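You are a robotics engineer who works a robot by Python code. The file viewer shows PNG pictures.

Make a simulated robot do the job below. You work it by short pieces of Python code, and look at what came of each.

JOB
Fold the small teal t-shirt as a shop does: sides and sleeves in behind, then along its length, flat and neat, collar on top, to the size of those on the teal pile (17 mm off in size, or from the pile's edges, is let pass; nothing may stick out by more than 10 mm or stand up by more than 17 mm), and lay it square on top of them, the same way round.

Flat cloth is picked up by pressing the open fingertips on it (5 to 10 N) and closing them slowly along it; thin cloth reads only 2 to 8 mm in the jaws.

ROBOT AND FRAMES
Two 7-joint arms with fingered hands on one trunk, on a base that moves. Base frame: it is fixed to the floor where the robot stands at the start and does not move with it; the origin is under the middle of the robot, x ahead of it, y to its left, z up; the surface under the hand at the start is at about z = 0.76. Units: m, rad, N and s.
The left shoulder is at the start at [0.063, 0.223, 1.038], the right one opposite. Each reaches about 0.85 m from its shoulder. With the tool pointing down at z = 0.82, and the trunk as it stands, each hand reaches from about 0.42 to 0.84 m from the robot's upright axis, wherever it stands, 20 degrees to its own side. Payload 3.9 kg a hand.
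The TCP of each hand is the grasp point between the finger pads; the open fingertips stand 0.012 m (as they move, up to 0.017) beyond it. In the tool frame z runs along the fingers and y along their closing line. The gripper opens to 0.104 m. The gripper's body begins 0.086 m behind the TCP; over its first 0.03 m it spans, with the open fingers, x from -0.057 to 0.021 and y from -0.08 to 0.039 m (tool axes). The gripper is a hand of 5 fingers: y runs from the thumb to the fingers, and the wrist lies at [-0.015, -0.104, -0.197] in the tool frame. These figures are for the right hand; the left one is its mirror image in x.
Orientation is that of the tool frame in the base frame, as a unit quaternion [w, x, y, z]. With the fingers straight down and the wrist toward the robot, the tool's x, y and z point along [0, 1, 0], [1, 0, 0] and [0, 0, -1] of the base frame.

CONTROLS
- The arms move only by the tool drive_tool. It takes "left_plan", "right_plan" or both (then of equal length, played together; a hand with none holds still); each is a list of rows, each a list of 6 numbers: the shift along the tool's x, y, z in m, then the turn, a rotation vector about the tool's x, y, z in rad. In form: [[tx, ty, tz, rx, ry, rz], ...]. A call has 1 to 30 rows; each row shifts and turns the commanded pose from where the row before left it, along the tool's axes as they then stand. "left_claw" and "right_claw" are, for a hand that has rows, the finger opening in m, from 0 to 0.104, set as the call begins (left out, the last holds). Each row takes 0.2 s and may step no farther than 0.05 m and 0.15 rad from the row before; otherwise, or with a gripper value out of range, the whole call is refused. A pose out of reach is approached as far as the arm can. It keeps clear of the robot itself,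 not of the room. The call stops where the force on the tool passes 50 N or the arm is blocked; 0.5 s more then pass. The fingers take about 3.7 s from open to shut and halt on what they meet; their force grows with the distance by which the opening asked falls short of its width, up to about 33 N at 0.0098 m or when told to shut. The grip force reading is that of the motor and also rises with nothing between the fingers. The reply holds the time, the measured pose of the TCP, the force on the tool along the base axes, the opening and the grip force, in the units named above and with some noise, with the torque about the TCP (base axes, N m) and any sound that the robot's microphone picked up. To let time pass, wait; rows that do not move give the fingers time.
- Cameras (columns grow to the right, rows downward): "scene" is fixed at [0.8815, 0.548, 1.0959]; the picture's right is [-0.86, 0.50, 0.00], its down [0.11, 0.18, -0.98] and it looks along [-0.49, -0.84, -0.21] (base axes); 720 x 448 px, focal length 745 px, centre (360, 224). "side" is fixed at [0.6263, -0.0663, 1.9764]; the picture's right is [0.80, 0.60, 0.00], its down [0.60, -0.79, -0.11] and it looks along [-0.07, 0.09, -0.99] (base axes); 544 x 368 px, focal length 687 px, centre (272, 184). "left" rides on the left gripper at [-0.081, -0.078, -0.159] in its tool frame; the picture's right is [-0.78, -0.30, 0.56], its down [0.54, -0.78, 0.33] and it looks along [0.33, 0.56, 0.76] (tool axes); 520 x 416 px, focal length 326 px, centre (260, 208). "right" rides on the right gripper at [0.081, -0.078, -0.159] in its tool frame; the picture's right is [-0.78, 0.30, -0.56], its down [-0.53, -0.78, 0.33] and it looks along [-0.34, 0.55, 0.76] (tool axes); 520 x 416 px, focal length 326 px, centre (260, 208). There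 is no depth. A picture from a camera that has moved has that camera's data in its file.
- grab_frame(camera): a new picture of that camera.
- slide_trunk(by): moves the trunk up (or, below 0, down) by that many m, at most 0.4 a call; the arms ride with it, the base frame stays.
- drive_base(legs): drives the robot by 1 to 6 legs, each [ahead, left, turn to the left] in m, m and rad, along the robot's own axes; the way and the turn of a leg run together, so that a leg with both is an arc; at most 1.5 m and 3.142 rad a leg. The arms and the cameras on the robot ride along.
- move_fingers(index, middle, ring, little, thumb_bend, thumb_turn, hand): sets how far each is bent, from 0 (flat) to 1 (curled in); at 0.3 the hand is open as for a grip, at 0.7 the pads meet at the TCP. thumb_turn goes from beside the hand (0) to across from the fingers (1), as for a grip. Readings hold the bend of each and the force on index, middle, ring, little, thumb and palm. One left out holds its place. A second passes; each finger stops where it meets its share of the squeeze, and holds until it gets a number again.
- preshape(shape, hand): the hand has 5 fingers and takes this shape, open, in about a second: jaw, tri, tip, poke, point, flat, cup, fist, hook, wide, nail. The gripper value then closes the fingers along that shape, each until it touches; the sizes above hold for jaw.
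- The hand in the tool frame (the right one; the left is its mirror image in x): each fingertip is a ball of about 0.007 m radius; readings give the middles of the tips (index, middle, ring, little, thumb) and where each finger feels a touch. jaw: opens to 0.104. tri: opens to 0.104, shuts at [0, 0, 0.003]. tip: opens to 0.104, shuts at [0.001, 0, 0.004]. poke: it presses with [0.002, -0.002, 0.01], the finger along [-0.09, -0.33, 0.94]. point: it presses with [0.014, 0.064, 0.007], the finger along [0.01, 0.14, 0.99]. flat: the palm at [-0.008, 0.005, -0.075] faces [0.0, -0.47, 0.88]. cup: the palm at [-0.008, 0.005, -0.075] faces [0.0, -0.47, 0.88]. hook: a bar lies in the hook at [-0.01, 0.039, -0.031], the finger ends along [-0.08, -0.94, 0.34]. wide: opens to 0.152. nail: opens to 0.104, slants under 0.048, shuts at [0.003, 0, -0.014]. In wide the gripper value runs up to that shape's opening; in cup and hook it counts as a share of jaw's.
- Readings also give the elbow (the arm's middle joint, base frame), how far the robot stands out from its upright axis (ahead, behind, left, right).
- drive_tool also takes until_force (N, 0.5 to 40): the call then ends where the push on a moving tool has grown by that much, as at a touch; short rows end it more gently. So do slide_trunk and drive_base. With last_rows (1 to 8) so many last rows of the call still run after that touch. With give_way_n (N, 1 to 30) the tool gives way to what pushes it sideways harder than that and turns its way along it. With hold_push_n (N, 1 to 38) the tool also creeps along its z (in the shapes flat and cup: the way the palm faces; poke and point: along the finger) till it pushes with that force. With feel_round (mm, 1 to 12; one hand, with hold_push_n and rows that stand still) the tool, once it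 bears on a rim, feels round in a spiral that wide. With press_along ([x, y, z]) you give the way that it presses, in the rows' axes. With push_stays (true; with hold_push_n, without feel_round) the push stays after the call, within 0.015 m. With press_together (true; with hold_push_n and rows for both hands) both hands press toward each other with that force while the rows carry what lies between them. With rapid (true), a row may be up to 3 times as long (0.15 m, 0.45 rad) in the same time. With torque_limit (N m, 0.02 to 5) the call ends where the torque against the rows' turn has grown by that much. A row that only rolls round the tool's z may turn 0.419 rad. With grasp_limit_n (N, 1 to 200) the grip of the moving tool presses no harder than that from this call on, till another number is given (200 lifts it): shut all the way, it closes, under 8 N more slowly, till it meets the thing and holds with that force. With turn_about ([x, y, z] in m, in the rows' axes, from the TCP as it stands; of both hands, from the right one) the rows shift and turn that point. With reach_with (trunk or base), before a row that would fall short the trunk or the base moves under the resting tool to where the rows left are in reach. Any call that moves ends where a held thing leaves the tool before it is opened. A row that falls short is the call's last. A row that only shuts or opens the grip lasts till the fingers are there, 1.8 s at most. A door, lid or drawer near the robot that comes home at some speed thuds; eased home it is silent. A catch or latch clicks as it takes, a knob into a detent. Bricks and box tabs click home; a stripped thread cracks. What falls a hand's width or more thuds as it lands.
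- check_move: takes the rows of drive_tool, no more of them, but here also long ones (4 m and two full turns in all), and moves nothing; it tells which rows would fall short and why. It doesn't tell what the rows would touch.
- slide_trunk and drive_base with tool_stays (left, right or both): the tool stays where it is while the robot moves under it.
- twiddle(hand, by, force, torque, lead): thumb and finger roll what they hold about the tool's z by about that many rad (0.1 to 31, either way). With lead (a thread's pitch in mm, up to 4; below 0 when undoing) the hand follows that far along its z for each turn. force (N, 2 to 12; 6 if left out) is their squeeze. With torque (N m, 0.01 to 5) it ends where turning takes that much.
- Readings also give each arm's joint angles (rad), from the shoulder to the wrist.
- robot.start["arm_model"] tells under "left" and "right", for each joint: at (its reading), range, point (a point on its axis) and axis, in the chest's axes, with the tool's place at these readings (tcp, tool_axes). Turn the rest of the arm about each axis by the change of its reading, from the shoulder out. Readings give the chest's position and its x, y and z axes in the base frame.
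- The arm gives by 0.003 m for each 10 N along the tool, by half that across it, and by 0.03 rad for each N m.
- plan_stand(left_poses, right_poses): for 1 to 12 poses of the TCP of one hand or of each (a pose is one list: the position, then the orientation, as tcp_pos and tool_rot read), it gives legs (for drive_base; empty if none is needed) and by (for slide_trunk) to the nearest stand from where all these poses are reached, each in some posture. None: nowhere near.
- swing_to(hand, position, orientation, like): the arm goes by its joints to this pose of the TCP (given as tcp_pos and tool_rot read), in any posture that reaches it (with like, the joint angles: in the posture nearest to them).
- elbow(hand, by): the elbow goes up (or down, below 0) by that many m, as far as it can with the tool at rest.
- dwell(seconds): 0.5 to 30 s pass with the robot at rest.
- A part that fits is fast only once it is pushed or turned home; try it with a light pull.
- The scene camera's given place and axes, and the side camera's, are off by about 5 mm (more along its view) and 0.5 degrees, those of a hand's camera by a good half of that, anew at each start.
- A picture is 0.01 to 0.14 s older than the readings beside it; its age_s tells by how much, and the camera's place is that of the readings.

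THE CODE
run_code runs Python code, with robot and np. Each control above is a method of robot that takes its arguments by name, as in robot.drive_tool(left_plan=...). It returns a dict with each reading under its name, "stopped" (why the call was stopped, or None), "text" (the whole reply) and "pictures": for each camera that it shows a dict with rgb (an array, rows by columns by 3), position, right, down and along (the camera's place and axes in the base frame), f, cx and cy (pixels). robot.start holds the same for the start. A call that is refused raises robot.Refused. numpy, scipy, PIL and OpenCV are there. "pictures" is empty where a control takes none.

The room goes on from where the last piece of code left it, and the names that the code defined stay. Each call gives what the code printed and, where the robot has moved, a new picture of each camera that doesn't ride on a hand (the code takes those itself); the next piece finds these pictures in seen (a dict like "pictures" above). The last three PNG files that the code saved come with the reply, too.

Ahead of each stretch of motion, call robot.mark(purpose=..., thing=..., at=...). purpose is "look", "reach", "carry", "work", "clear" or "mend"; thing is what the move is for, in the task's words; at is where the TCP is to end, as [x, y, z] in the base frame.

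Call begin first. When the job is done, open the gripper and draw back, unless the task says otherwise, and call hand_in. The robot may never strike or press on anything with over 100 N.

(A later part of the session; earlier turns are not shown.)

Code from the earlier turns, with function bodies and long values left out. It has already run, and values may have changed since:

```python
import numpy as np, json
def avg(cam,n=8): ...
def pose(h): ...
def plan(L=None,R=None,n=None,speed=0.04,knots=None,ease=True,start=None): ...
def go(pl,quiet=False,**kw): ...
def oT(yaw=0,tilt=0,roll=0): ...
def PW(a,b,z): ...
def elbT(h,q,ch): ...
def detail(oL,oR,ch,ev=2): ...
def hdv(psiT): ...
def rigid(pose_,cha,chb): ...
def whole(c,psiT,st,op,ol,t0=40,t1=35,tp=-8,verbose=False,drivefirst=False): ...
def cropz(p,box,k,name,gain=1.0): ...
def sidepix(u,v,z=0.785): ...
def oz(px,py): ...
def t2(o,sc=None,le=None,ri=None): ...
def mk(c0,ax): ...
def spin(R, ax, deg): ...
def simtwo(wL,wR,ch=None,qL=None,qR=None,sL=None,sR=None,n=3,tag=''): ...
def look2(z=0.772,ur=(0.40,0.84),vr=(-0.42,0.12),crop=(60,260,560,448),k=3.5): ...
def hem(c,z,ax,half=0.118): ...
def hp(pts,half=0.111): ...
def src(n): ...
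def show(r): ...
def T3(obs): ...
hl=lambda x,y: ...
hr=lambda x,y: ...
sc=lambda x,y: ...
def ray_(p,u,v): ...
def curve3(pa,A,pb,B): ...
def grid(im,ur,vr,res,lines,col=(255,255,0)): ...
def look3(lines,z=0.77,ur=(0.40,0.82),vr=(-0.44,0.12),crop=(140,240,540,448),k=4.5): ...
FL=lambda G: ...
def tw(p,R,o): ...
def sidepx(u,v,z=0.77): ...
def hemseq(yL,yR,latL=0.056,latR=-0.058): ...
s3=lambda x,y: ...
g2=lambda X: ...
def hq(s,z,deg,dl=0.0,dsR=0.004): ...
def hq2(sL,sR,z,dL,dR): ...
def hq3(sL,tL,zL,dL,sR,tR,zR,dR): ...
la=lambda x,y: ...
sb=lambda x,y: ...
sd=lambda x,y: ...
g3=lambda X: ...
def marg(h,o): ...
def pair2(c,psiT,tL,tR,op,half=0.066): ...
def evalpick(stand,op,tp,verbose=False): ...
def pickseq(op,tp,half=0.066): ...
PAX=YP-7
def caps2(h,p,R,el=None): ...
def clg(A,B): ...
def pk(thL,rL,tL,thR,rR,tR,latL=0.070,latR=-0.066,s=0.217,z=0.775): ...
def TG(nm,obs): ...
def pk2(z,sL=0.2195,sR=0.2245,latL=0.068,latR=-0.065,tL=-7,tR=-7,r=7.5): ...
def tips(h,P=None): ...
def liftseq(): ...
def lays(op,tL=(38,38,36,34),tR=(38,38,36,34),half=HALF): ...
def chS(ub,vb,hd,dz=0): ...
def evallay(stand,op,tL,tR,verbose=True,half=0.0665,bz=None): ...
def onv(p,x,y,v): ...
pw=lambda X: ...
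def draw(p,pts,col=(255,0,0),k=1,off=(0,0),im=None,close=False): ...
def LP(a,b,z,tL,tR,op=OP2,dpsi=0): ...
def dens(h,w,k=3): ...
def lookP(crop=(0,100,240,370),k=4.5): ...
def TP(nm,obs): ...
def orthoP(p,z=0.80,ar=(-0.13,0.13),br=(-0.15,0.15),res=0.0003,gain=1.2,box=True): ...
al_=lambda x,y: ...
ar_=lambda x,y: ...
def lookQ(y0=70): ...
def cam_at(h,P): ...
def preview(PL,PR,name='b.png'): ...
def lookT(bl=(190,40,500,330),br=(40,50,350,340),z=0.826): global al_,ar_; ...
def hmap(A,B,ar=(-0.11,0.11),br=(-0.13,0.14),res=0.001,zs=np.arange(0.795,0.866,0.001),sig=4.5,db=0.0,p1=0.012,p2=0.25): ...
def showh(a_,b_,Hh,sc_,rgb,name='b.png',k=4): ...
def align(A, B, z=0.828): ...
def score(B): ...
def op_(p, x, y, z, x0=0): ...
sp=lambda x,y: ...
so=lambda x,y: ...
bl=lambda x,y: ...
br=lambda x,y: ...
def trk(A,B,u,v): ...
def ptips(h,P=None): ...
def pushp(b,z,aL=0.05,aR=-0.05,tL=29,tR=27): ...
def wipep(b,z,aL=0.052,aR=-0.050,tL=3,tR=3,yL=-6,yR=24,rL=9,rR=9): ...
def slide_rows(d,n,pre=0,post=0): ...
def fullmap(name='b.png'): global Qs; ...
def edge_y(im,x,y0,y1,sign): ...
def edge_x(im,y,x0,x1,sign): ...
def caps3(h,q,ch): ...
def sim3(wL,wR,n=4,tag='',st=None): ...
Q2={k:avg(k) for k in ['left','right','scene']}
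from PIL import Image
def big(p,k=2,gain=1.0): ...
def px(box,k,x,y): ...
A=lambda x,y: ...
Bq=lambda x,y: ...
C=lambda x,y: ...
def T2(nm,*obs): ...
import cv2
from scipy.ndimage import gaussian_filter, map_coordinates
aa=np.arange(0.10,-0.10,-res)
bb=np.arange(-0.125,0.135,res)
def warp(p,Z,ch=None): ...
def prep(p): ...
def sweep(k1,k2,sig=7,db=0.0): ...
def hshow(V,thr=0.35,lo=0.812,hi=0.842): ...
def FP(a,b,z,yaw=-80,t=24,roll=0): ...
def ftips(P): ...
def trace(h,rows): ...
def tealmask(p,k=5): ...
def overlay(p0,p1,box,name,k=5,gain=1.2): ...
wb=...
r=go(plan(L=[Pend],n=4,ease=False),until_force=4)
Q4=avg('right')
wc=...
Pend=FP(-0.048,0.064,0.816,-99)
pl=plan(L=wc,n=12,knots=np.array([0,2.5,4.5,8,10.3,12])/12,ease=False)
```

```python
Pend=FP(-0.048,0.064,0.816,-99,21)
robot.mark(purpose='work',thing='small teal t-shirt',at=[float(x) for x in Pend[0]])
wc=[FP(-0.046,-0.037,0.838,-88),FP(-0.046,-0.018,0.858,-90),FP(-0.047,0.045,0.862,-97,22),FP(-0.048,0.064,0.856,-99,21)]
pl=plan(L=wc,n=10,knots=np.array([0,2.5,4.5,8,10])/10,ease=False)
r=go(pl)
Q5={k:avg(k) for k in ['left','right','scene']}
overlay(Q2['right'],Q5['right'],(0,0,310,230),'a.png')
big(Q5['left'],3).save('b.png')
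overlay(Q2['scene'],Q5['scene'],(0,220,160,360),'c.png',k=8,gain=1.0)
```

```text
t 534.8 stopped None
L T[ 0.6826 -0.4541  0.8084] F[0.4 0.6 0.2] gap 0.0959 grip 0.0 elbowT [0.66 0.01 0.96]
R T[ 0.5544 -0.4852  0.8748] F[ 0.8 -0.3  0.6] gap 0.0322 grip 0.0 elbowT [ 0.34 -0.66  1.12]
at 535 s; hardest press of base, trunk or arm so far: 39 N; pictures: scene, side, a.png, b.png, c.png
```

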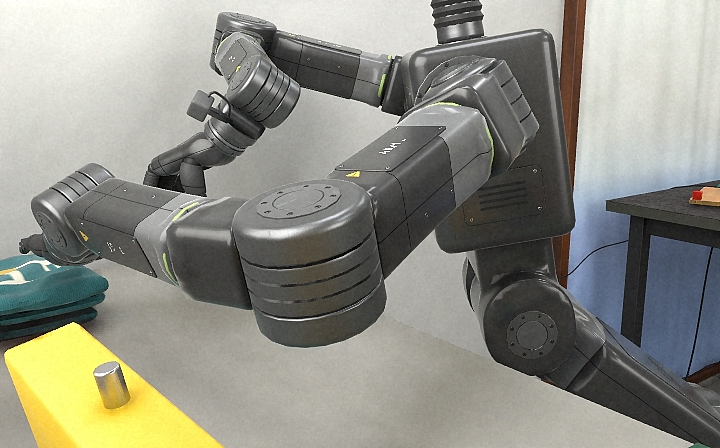

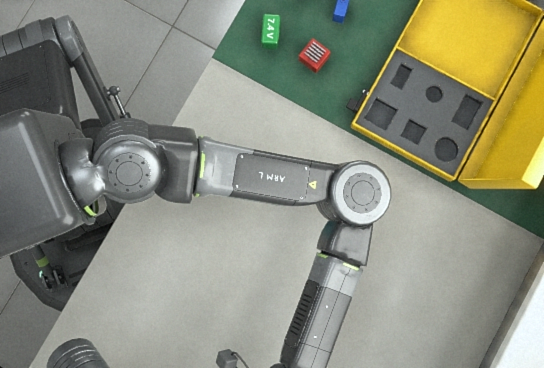

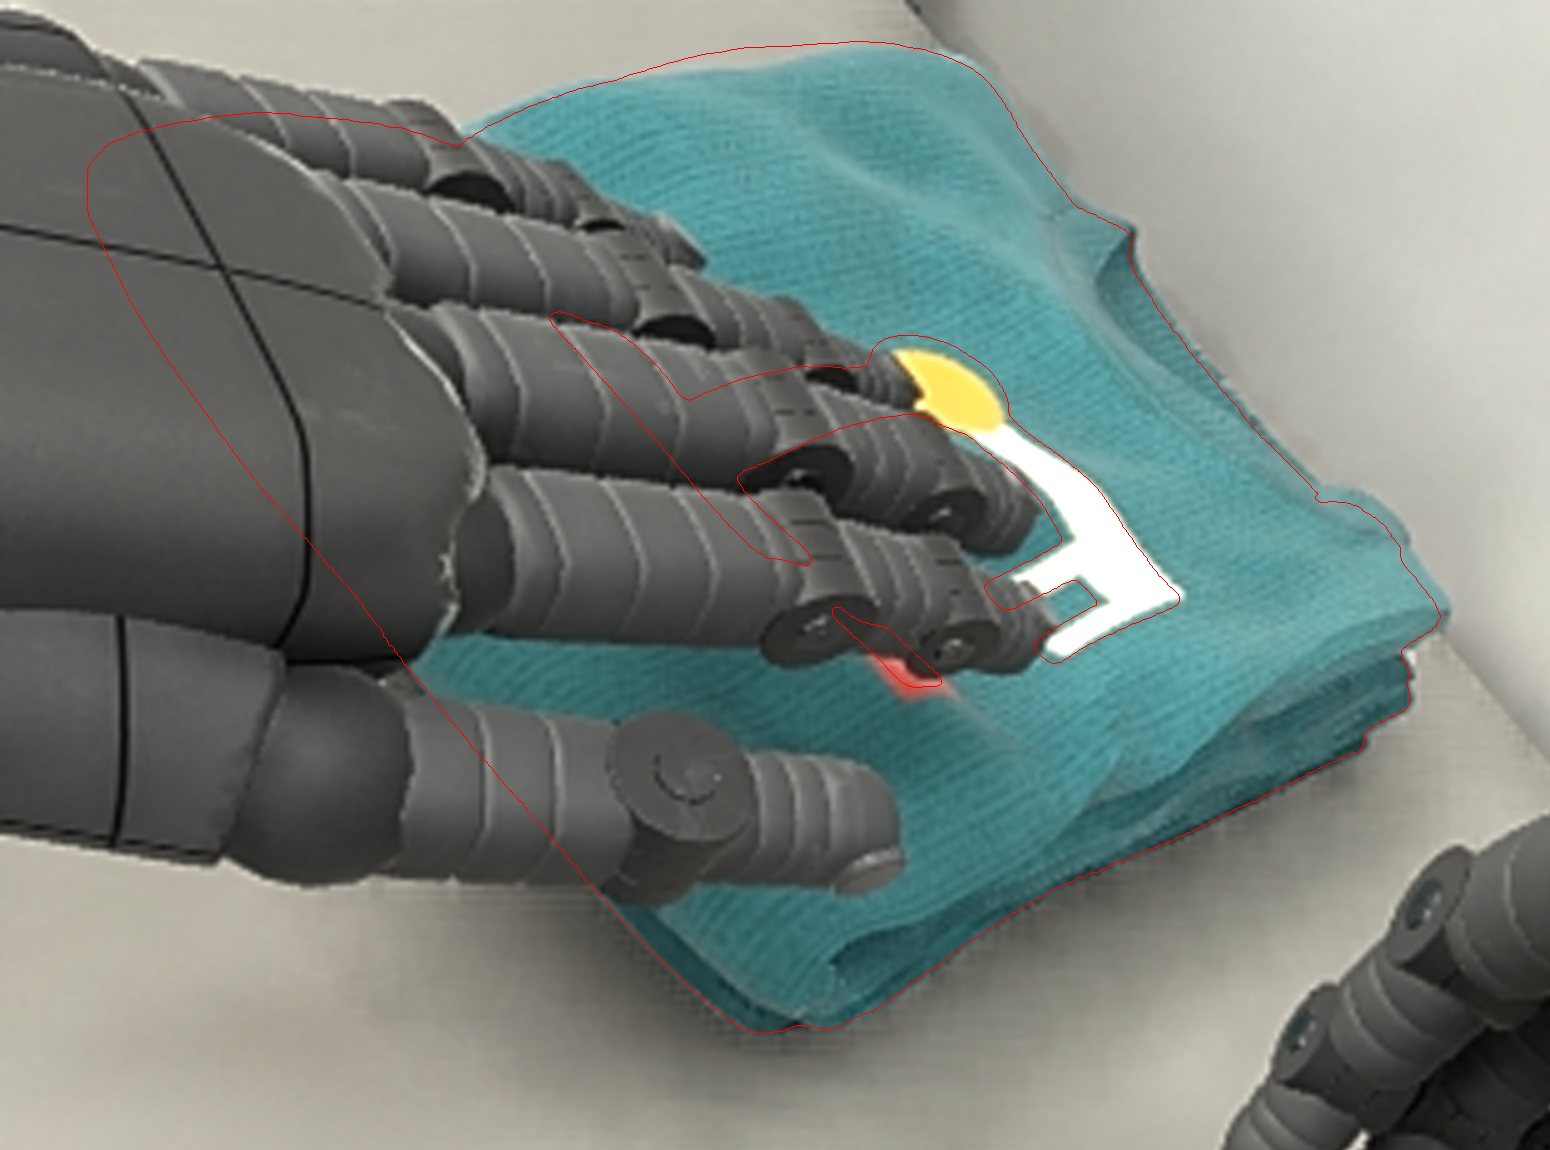

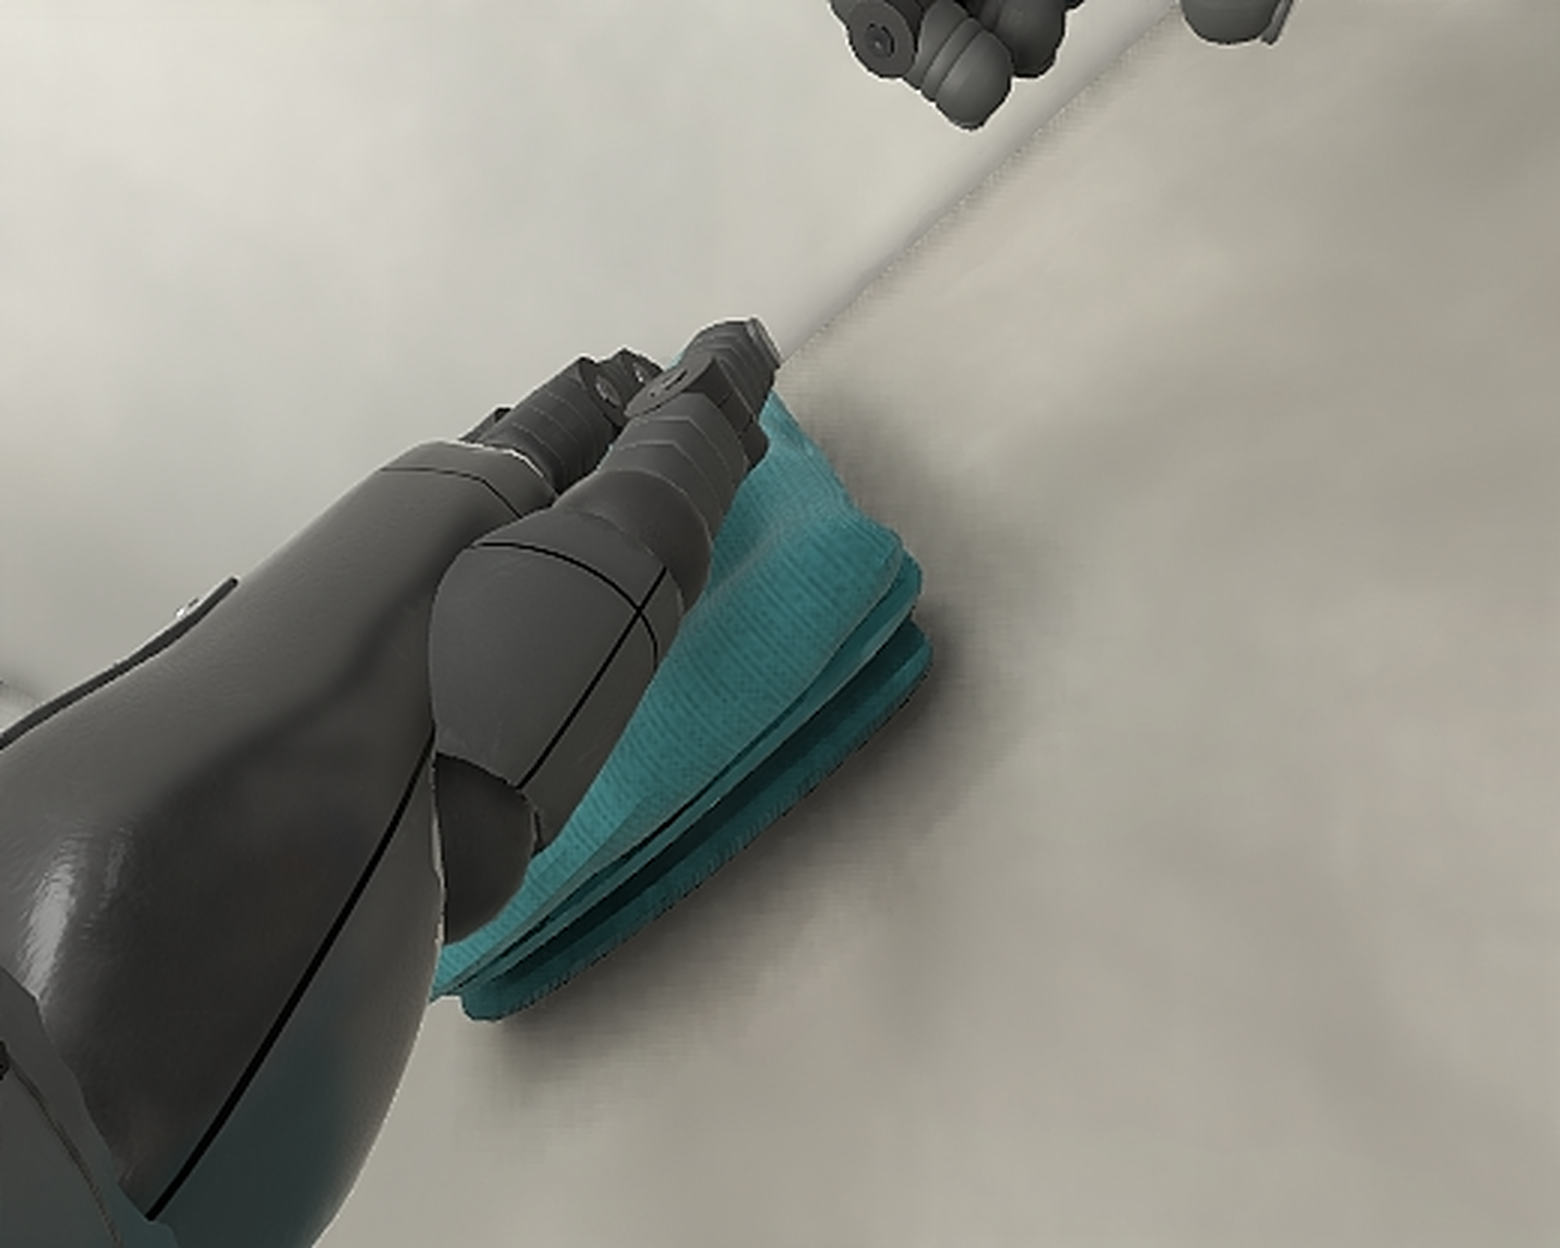

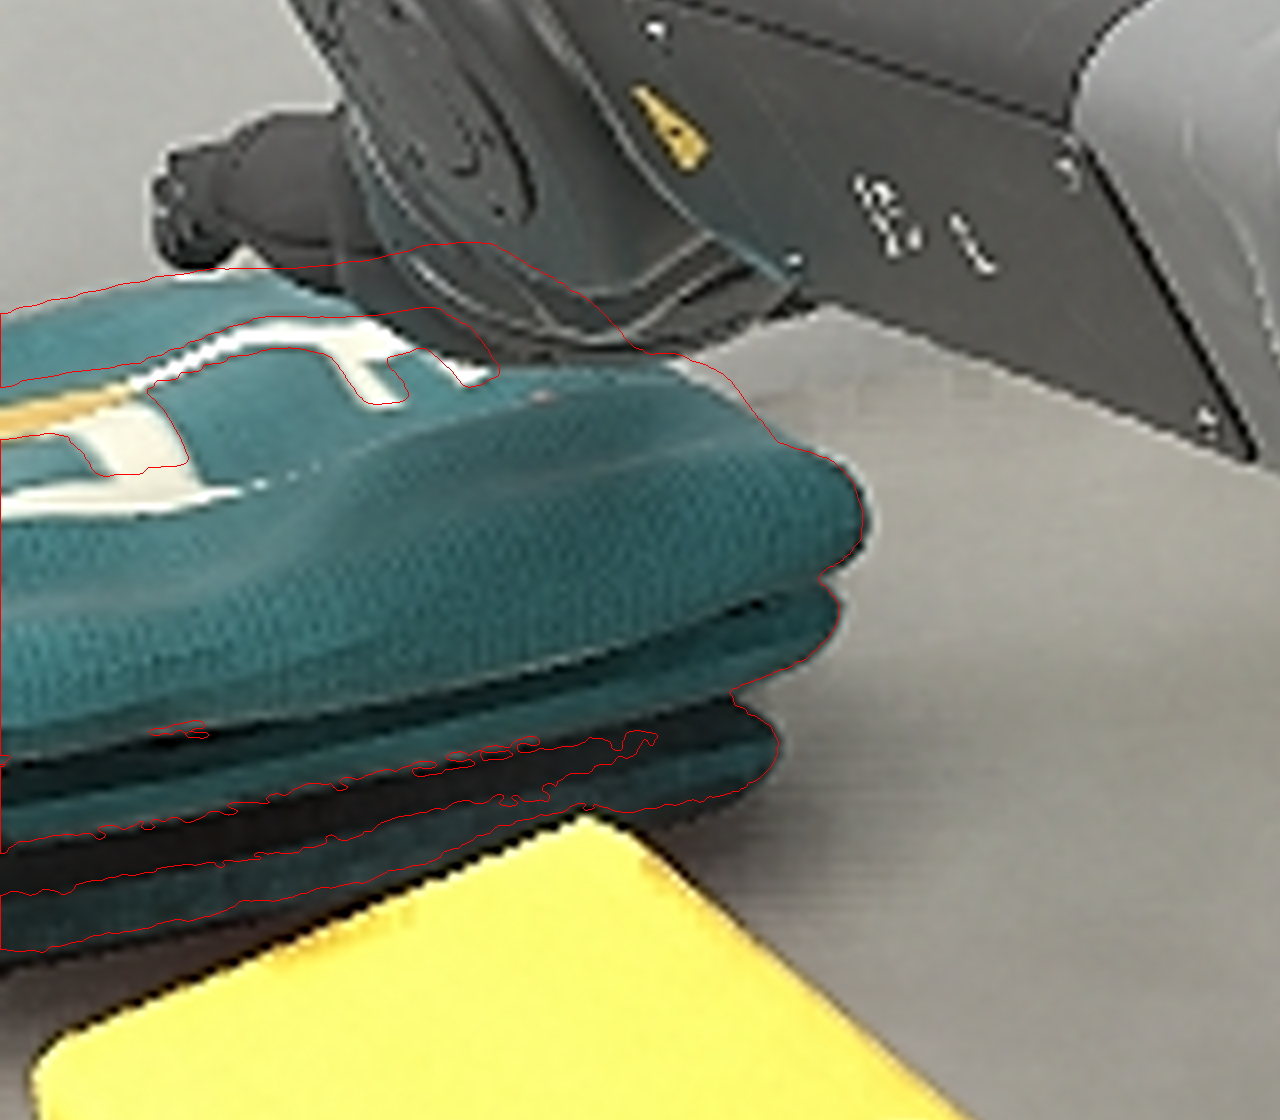

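```python
Pend=FP(-0.048,0.062,0.815,-99,21)
r=go(plan(L=[FP(-0.048,0.064,0.832,-99,21),Pend],n=7,knots=np.array([0,3,7])/7,ease=False),until_force=4)
print(ftips(pose('left')), r['left_finger forces'])
Q6={k:avg(k) for k in ['right','scene']}
overlay(Q2['right'],Q6['right'],(0,0,310,230),'a.png')
```

```text
t 537.1 stopped None
L T[ 0.6829 -0.4563  0.768 ] F[0.1 0.9 0.3] gap 0.0959 grip 0.0 elbowT [0.65 0.   0.95]
R T[ 0.5544 -0.4852  0.8747] F[0.7 0.  0.5] gap 0.0322 grip 0.1 elbowT [ 0.34 -0.66  1.12]
[[-0.068, 0.077, 0.82], [-0.048, 0.062, 0.815], [-0.027, 0.065, 0.82], [0.0, 0.087, 0.821], [-0.091, 0.13, 0.829]] [0.1, 0.0, 0.1, 0.1, 0.0, 0.1]
at 537 s; hardest press of base, trunk or arm so far: 39 N; pictures: scene, side, a.png
```

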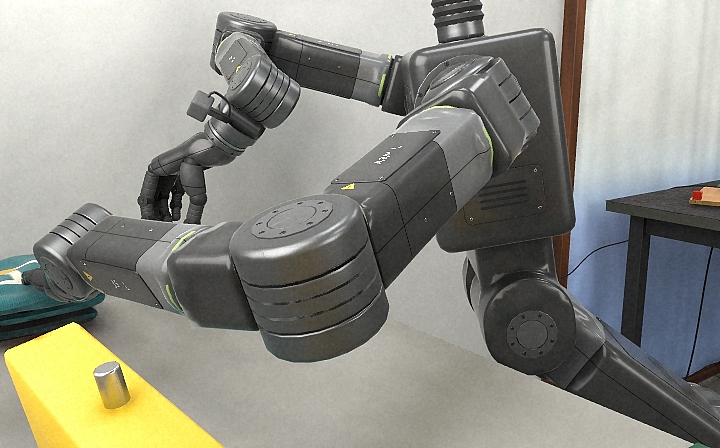

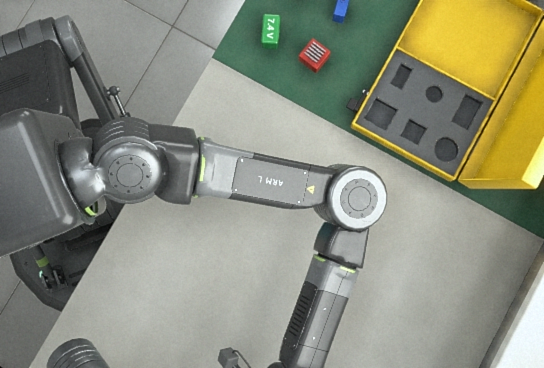

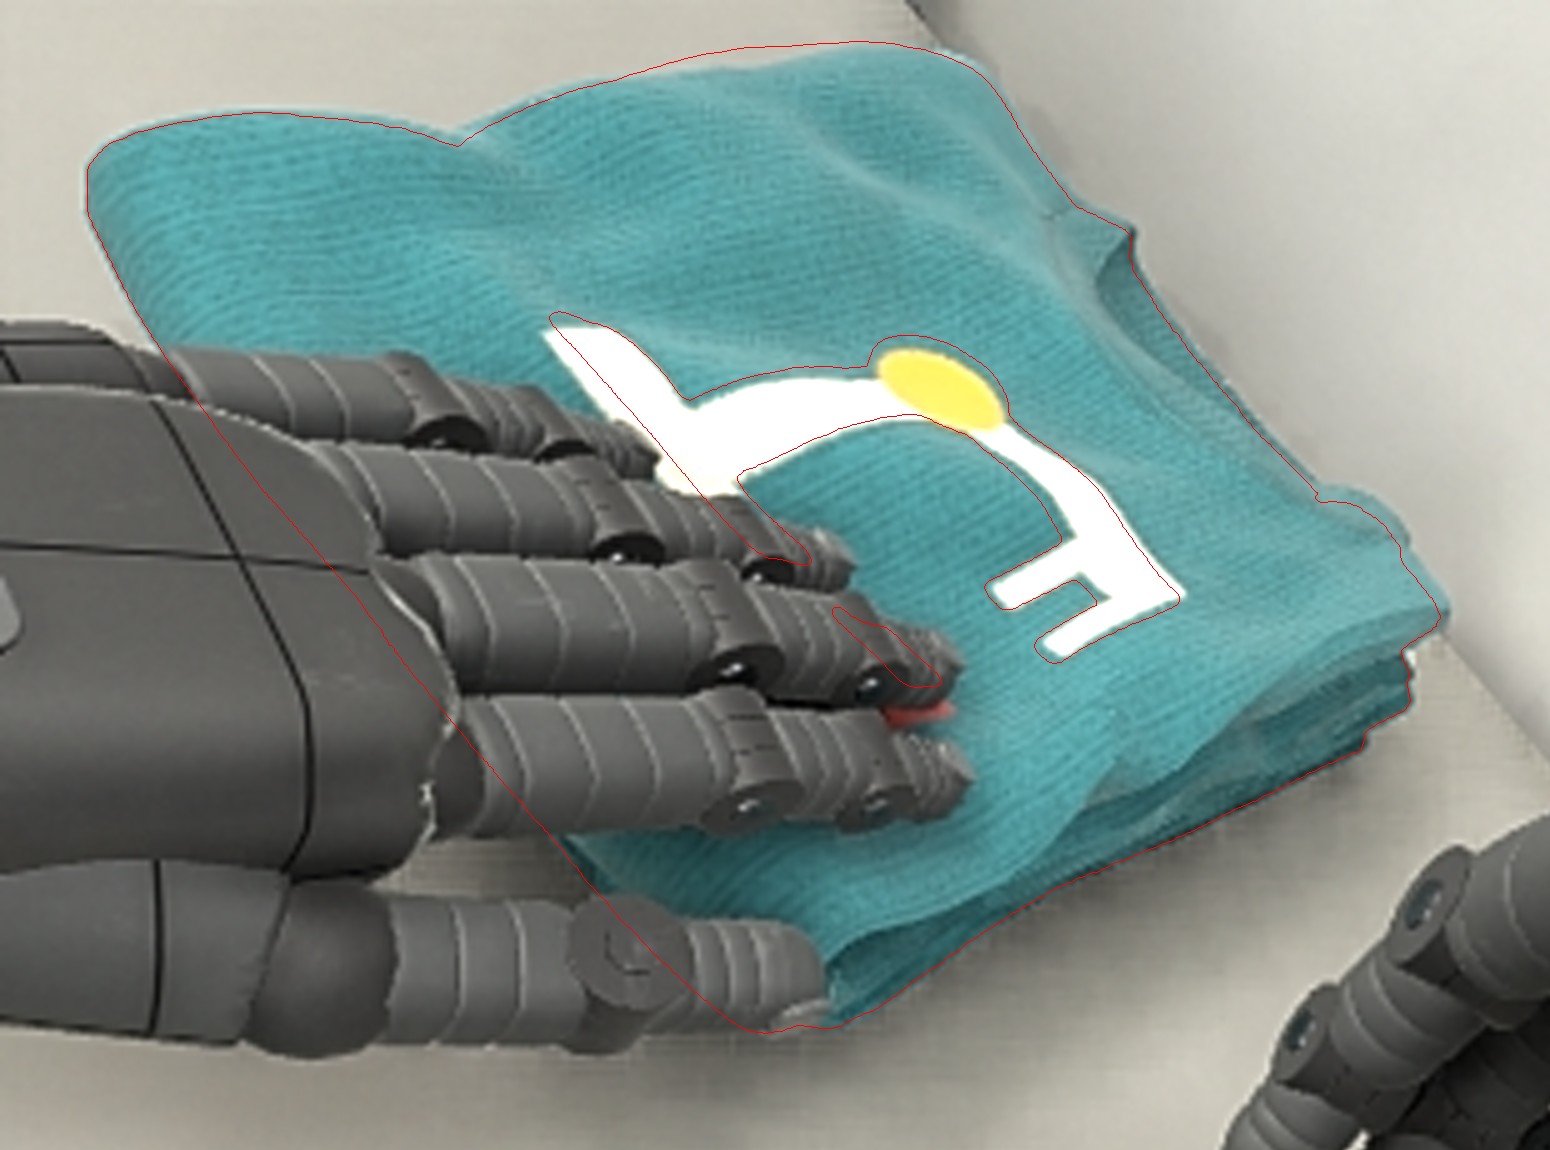

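```python
def ray_pw(p,u,v):
    d=np.array(p['along'])+(u-p['cx'])/p['f']*np.array(p['right'])+(v-p['cy'])/p['f']*np.array(p['down'])
    o=pw(np.array(p['position'])); e=pw(np.array(p['position'])+d)
    return o,e-o
def farsil(p,a0=0.075):
    m,_=tealmask(p,5); out=[]
    for x in range(120,1000,55):
        ys=np.where(m[:400,x]>0)[0]
        if len(ys)==0: continue
        o,d=ray_pw(p,(x+0.5)/5-0.5,(ys[0])/5-0.5); X=o+d*(a0-o[0])/d[0]
        out.append((round(X[1]*1000),round((X[2]-0.8)*1000,1)))
    return out
print(farsil(Q2['right'])); print(farsil(Q6['right']))
```

```text
[(114, np.float64(33.6)), (106, np.float64(35.5)), (98, np.float64(36.1)), (90, np.float64(35.6)), (81, np.float64(33.7)), (71, np.float64(31.3)), (60, np.float64(26.9)), (50, np.float64(31.2)), (40, np.float64(34.7)), (29, np.float64(36.8)), (17, np.float64(39.6)), (5, np.float64(41.1)), (-8, np.float64(41.4)), (-23, np.float64(41.2)), (-38, np.float64(40.3)), (-56, np.float64(36.2))]
[(115, np.float64(33.9)), (107, np.float64(35.8)), (99, np.float64(36.6)), (90, np.float64(35.8)), (81, np.float64(34.4)), (71, np.float64(32.4)), (61, np.float64(28.9)), (51, np.float64(32.4)), (41, np.float64(35.9)), (29, np.float64(36.6)), (17, np.float64(36.7)), (4, np.float64(37.1)), (-9, np.float64(37.0)), (-23, np.float64(39.2)), (-38, np.float64(39.2)), (-56, np.float64(36.3))]
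at 537 s; hardest press of base, trunk or arm so far: 39 N; pictures: none, as the robot has not moved
```

```python
L1=(np.array(PW(0.115,0.085,0.905)),oT(PAX-17,3,-10))
wd=[FP(-0.048,0.062,0.84,-99,21),FP(-0.035,0.058,0.868,-99,19),(np.array(PW(0.05,0.11,0.87)),oT(-101,10,-5)),L1]
sim3(wd,[pose('right')]*4)
pl=plan(L=wd,n=14,knots=np.array([0,2.5,5,9.5,14])/14,ease=False)
for P in trace('left',pl['left_plan']): print(ftips(P)[1],ftips(P)[4], round(clg(P,pose('right'))[0],3))
print(robot.check_move(**pl)['text'][:100])
```

```text
cl 0.065 cam cam at 8 
     l err 0.000 minmargin j4 0.37 q4min 0.41 elb zmin 0.948 (u 0.66) v[-0.23,0.00] [ 1.8  0.4 -1.2  0.4  1.9 -1.5 -1. ] [ 0.67 -0.23  1.05] 
     r err 0.000 minmargin j6 0.22 q4min 1.97 elb zmin 1.119 (u 0.34) v[-0.66,-0.66] [ 2.   0.1 -1.7  2.   1.1 -1.8  2.3] [ 0.34 -0.66  1.12]
[-0.048, 0.062, 0.824] [-0.091, 0.13, 0.838] 0.097
[-0.048, 0.062, 0.835] [-0.091, 0.13, 0.848] 0.093
[-0.047, 0.062, 0.845] [-0.091, 0.129, 0.859] 0.083
[-0.042, 0.06, 0.857] [-0.086, 0.127, 0.872] 0.073
[-0.035, 0.058, 0.868] [-0.079, 0.125, 0.884] 0.065
[-0.024, 0.052, 0.876] [-0.067, 0.119, 0.894] 0.061
[-0.008, 0.041, 0.883] [-0.049, 0.108, 0.904] 0.066
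[0.011, 0.029, 0.89] [-0.03, 0.095, 0.914] 0.08
[0.029, 0.018, 0.896] [-0.01, 0.084, 0.923] 0.099
[0.044, 0.01, 0.901] [0.006, 0.075, 0.931] 0.118
[0.059, 0.003, 0.907] [0.021, 0.067, 0.939] 0.137
[0.073, -0.004, 0.912] [0.036, 0.06, 0.947] 0.156
[0.086, -0.009, 0.916] [0.051, 0.054, 0.954] 0.176
[0.099, -0.014, 0.92] [0.064, 0.048, 0.96] 0.195
every row is in reach
left fingertips at the last pose, as now bent (base frame): [[0.88, -0.498, 0.
at 537 s; hardest press of base, trunk or arm so far: 39 N; pictures: scene, side
```

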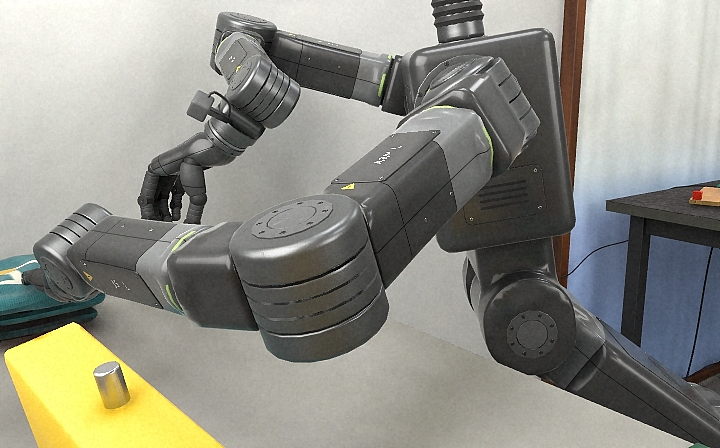

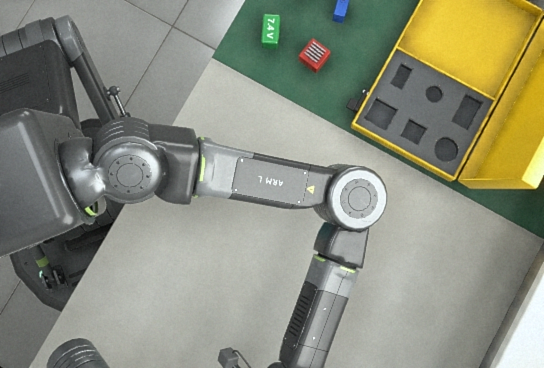

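```python
robot.mark(purpose='clear',thing='small teal t-shirt',at=[float(x) for x in L1[0]])
r=go(pl)
Q7={k:avg(k) for k in ['left','right','scene']}
overlay(Q2['right'],Q7['right'],(0,0,310,230),'a.png')
cropz(Q7['left'],(190,30,520,340),4,'b.png',1.1)
overlay(Q2['scene'],Q7['scene'],(0,220,160,360),'c.png',k=8,gain=1.0)
```

```text
t 540.4 stopped None
L T[ 0.8415 -0.5115  0.9045] F[ 0.4  0.6 -0.2] gap 0.0959 grip 0.1 elbowT [ 0.67 -0.23  1.05]
R T[ 0.5544 -0.4851  0.8748] F[ 0.4 -0.1  0.8] gap 0.0322 grip 0.2 elbowT [ 0.34 -0.66  1.12]
at 540 s; hardest press of base, trunk or arm so far: 39 N; pictures: scene, side, a.png, b.png, c.png
```

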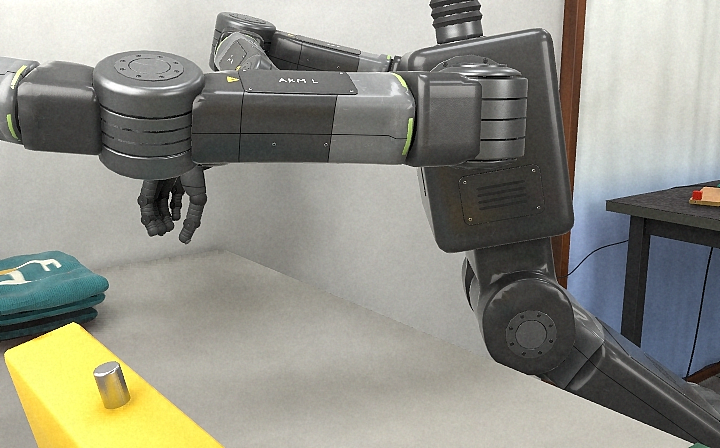

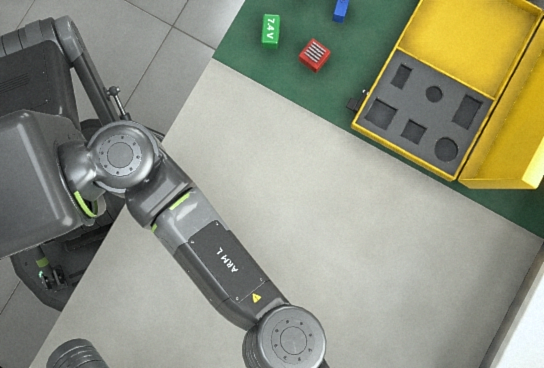

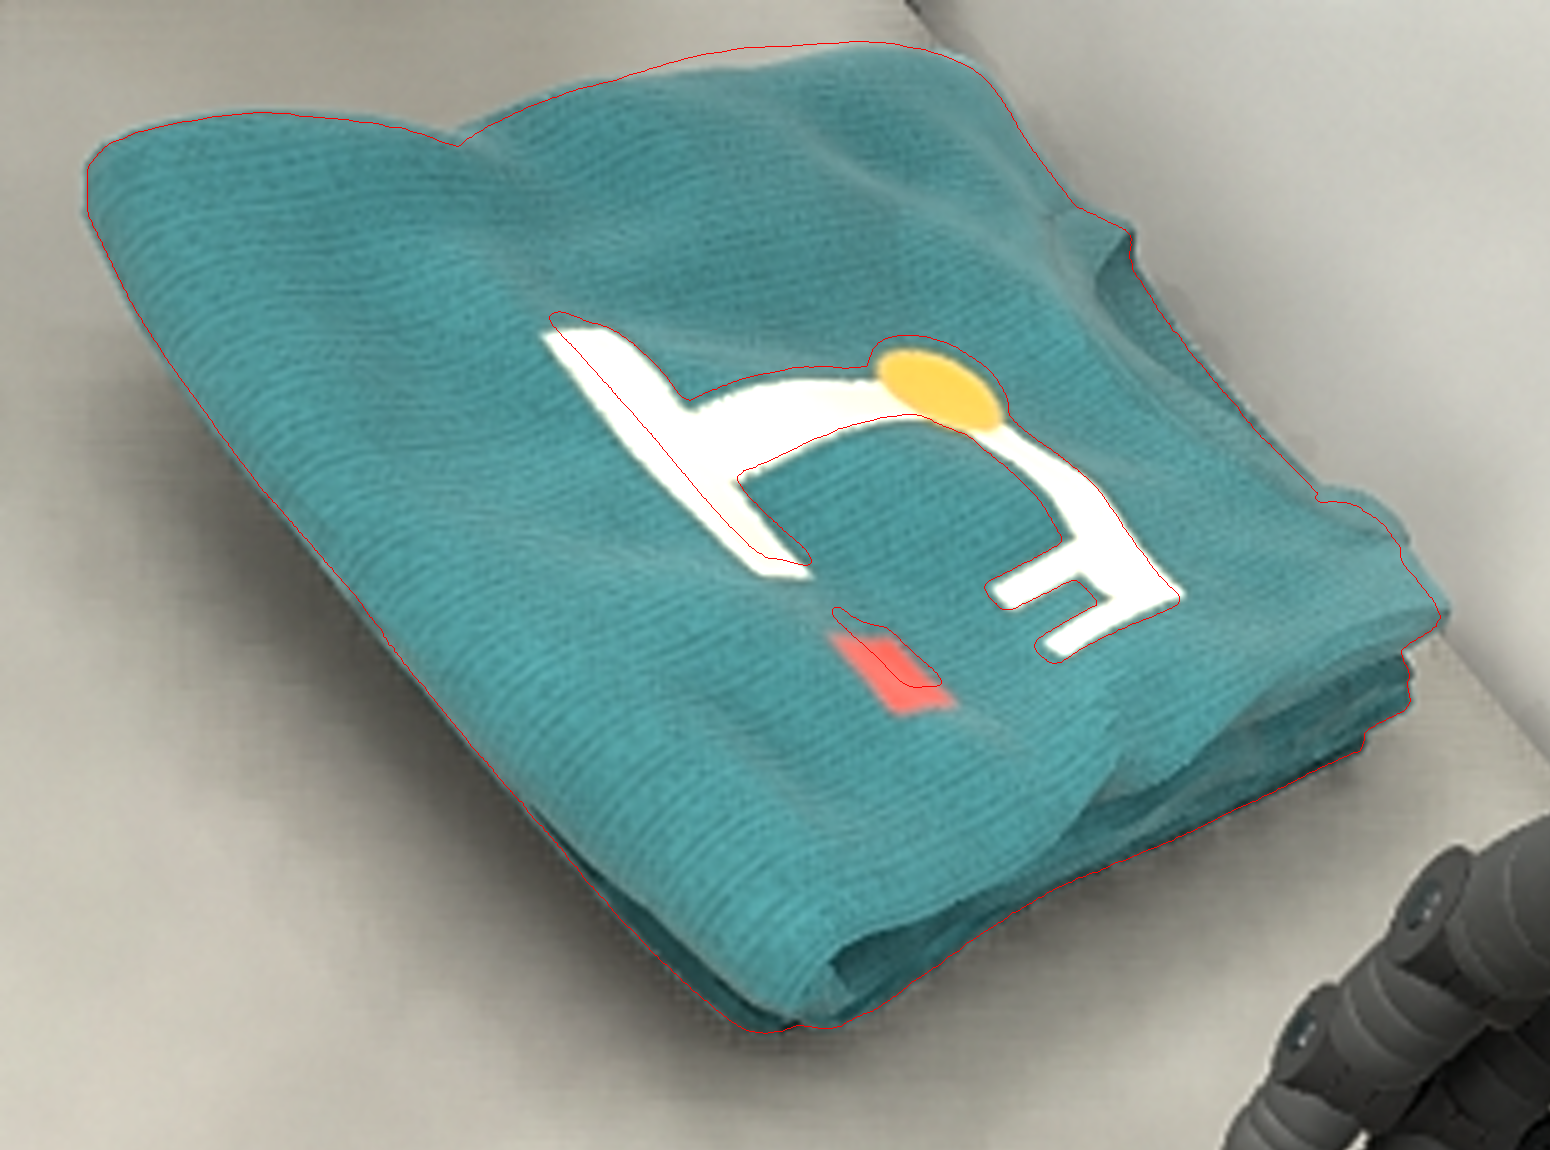

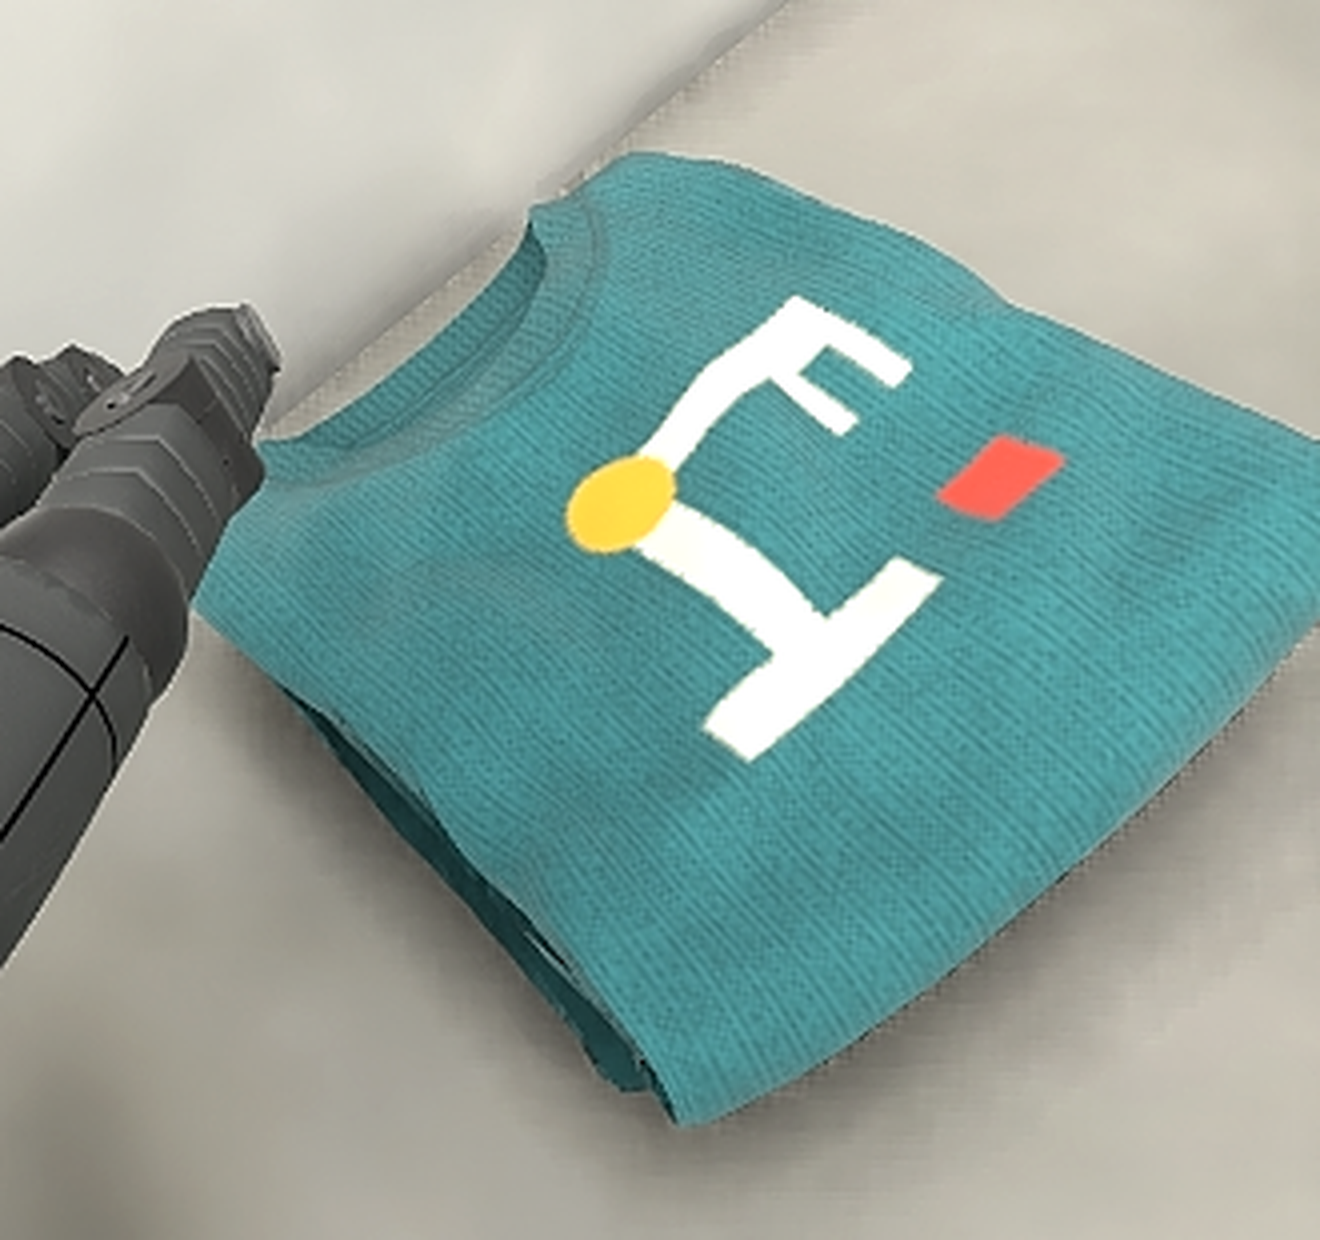

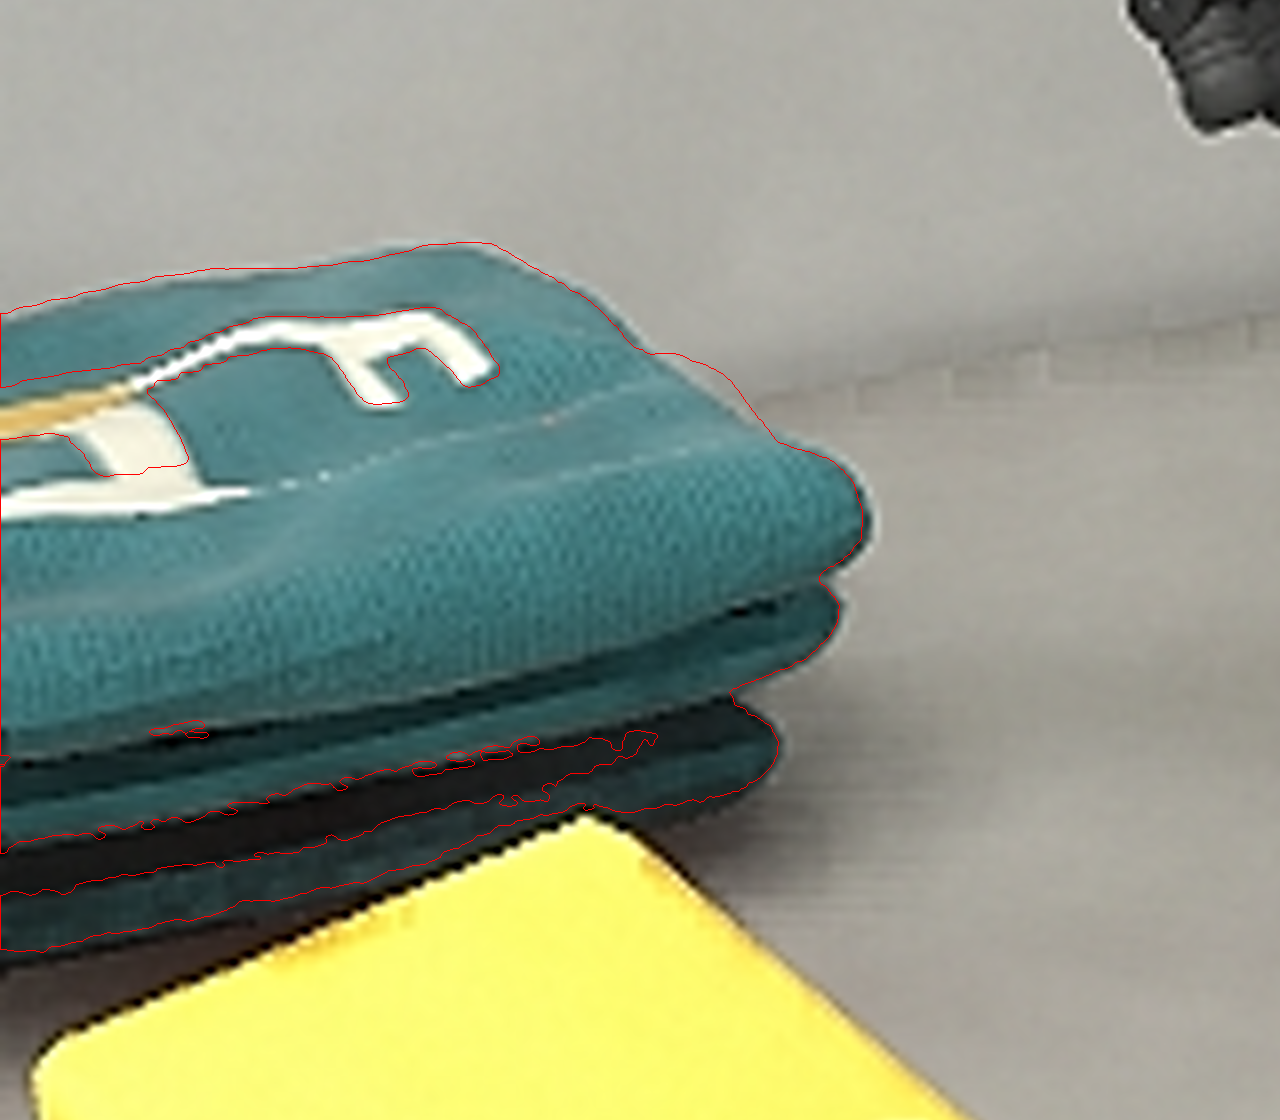

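```python
Q7['left']=avg('left',24); Q7['right']=avg('right',24)
views={'L1':Q7['left'],'R2':Q7['right']}
def prep(p,s1=0.7,s2=3.0):
    im=p['rgb'].astype(np.float32)
    g=np.log(im.mean(2)+5)
    hp=gaussian_filter(g,s1)-gaussian_filter(g,s2)
    R_,G_,B_=im[...,0],im[...,1],im[...,2]
    teal=(G_>R_*1.2)&(B_>R_*1.2)
    m=cv2.morphologyEx((teal).astype(np.uint8),cv2.MORPH_CLOSE,np.ones((31,31),np.uint8))
    m=cv2.erode(m,np.ones((7,7),np.uint8))
    return hp.astype(np.float32),m.astype(np.float32)
pre={'L1':prep(Q7['left'],0.9,3.0),'R2':prep(Q7['right'],0.5,2.2)}
V=sweep('L1','R2',sig=10)
im,z7,c7=hshow(V,0.3)
print('      '+' '.join('%4d'%round(a*1000) for a in aa[20::20]))
for j in range(20,len(bb),20):
    print('%5d '%round(bb[j]*1000)+' '.join(('%4d'%round((z7[j,i]-0.8)*1000)) if c7[j,i]>0.3 else '   .' for i in range(20,len(aa),20)))
Image.fromarray(im).resize((800,1040),0).save('a.png')
o=[np.array(orthoP(Q7[k],0.82)) for k in ['left','right']]
Image.fromarray(np.hstack(o)).save('b.png')
```

```text
90   80   70   60   50   40   30   20   10    0  -10  -20  -30  -40  -50  -60  -70  -80  -90
 -115    .    .    .    .    .    .    .    .    .    .    .    .    .    .    .    .    .    .    .
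 -105    .    .    .    .    .    .    .    .    .    .    .    .    .    .    .    .    .    .    .
  -95    .    .    .    .    .    .    .    .    .    .    .    .    .    .    .    .    .    .    .
  -85    .    7    5   10    .   11    9    7    .    .    .    .    4    4    .    .    .    .    .
  -75   10   12    .   17   16    .   13   12   14    .    .    .    .    .   19   17    .    .    .
  -65   10    .    .   22   24    .    .   22   16   19   20   19    .    .   21   15    .    9    .
  -55   31   35   35   24   24   24    .    .   19   20   21   24   25   23   22   34    .    9    .
  -45   37   38    .   25   26   36   25   25    .   22   24   25   25    .    .   34    .    .    .
  -35    .   39    .   46   25   40   27    .    .    .   25   40   40    .    .    .    .   15    .
  -25    .   39   39   25   26    .    .    .   18   12    .   45   42   19   19   47    .    .    .
  -15    .    .    .   25    .    .    .   20   20   19   23   26   26   23   24   26    .    .    .
   -5    .   30    .    .    .    .   21   20   20   21   24   26   27   24   25   28    .   22    .
    5    .   31    .    .    .    .   21   21   22   25   25   26   27   27   29   29   29    .    .
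   15    .    .    .    .    .    .    .   23   23   25   25   27   25   25   26   29   29    .    .
   25    .    .   32    .    .    .   22   25   25   28   28    .   23   23   25   27   29    .    .
   35    .    .    .    .    .    .    .   27   27   29   29    .   22   21   38   38    .    .    .
   45    .    .    .    .   24   24   23   28   28   28   28   17   19   19   19    .    .    .    .
   55    .    .    .   23   24   24   24   25   27   24   18   19   20   19   19    .    .    .    .
   65    .    .    .    .    .   26   25   24   21   21   21   22   22   22   25   25    .    .    .
   75    7    .   29    .   25   26   26   22   21   22   22   23   23   25   25    .   23    .    .
   85    .    .    .    .    .    .   27   23   22   22    .    8    8    .    .   22    .    .    .
   95    .   27    .    .    .   19   18   18    .    .    .    .    .   24   23    .    .    .    .
  105    .    .    .   21   21   20   19   18    .    .    .    .   25   25   25   25   25    .    .
  115    .    .    .    .    .    .    .   18   19    .    .    .    .    .    .    .    .    .    .
  125    .    .    .    .    .    .    .    .    .    .    .    .    .    .    .    .    .    .    .
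at 540 s; hardest press of base, trunk or arm so far: 39 N; pictures: a.png, b.png
```

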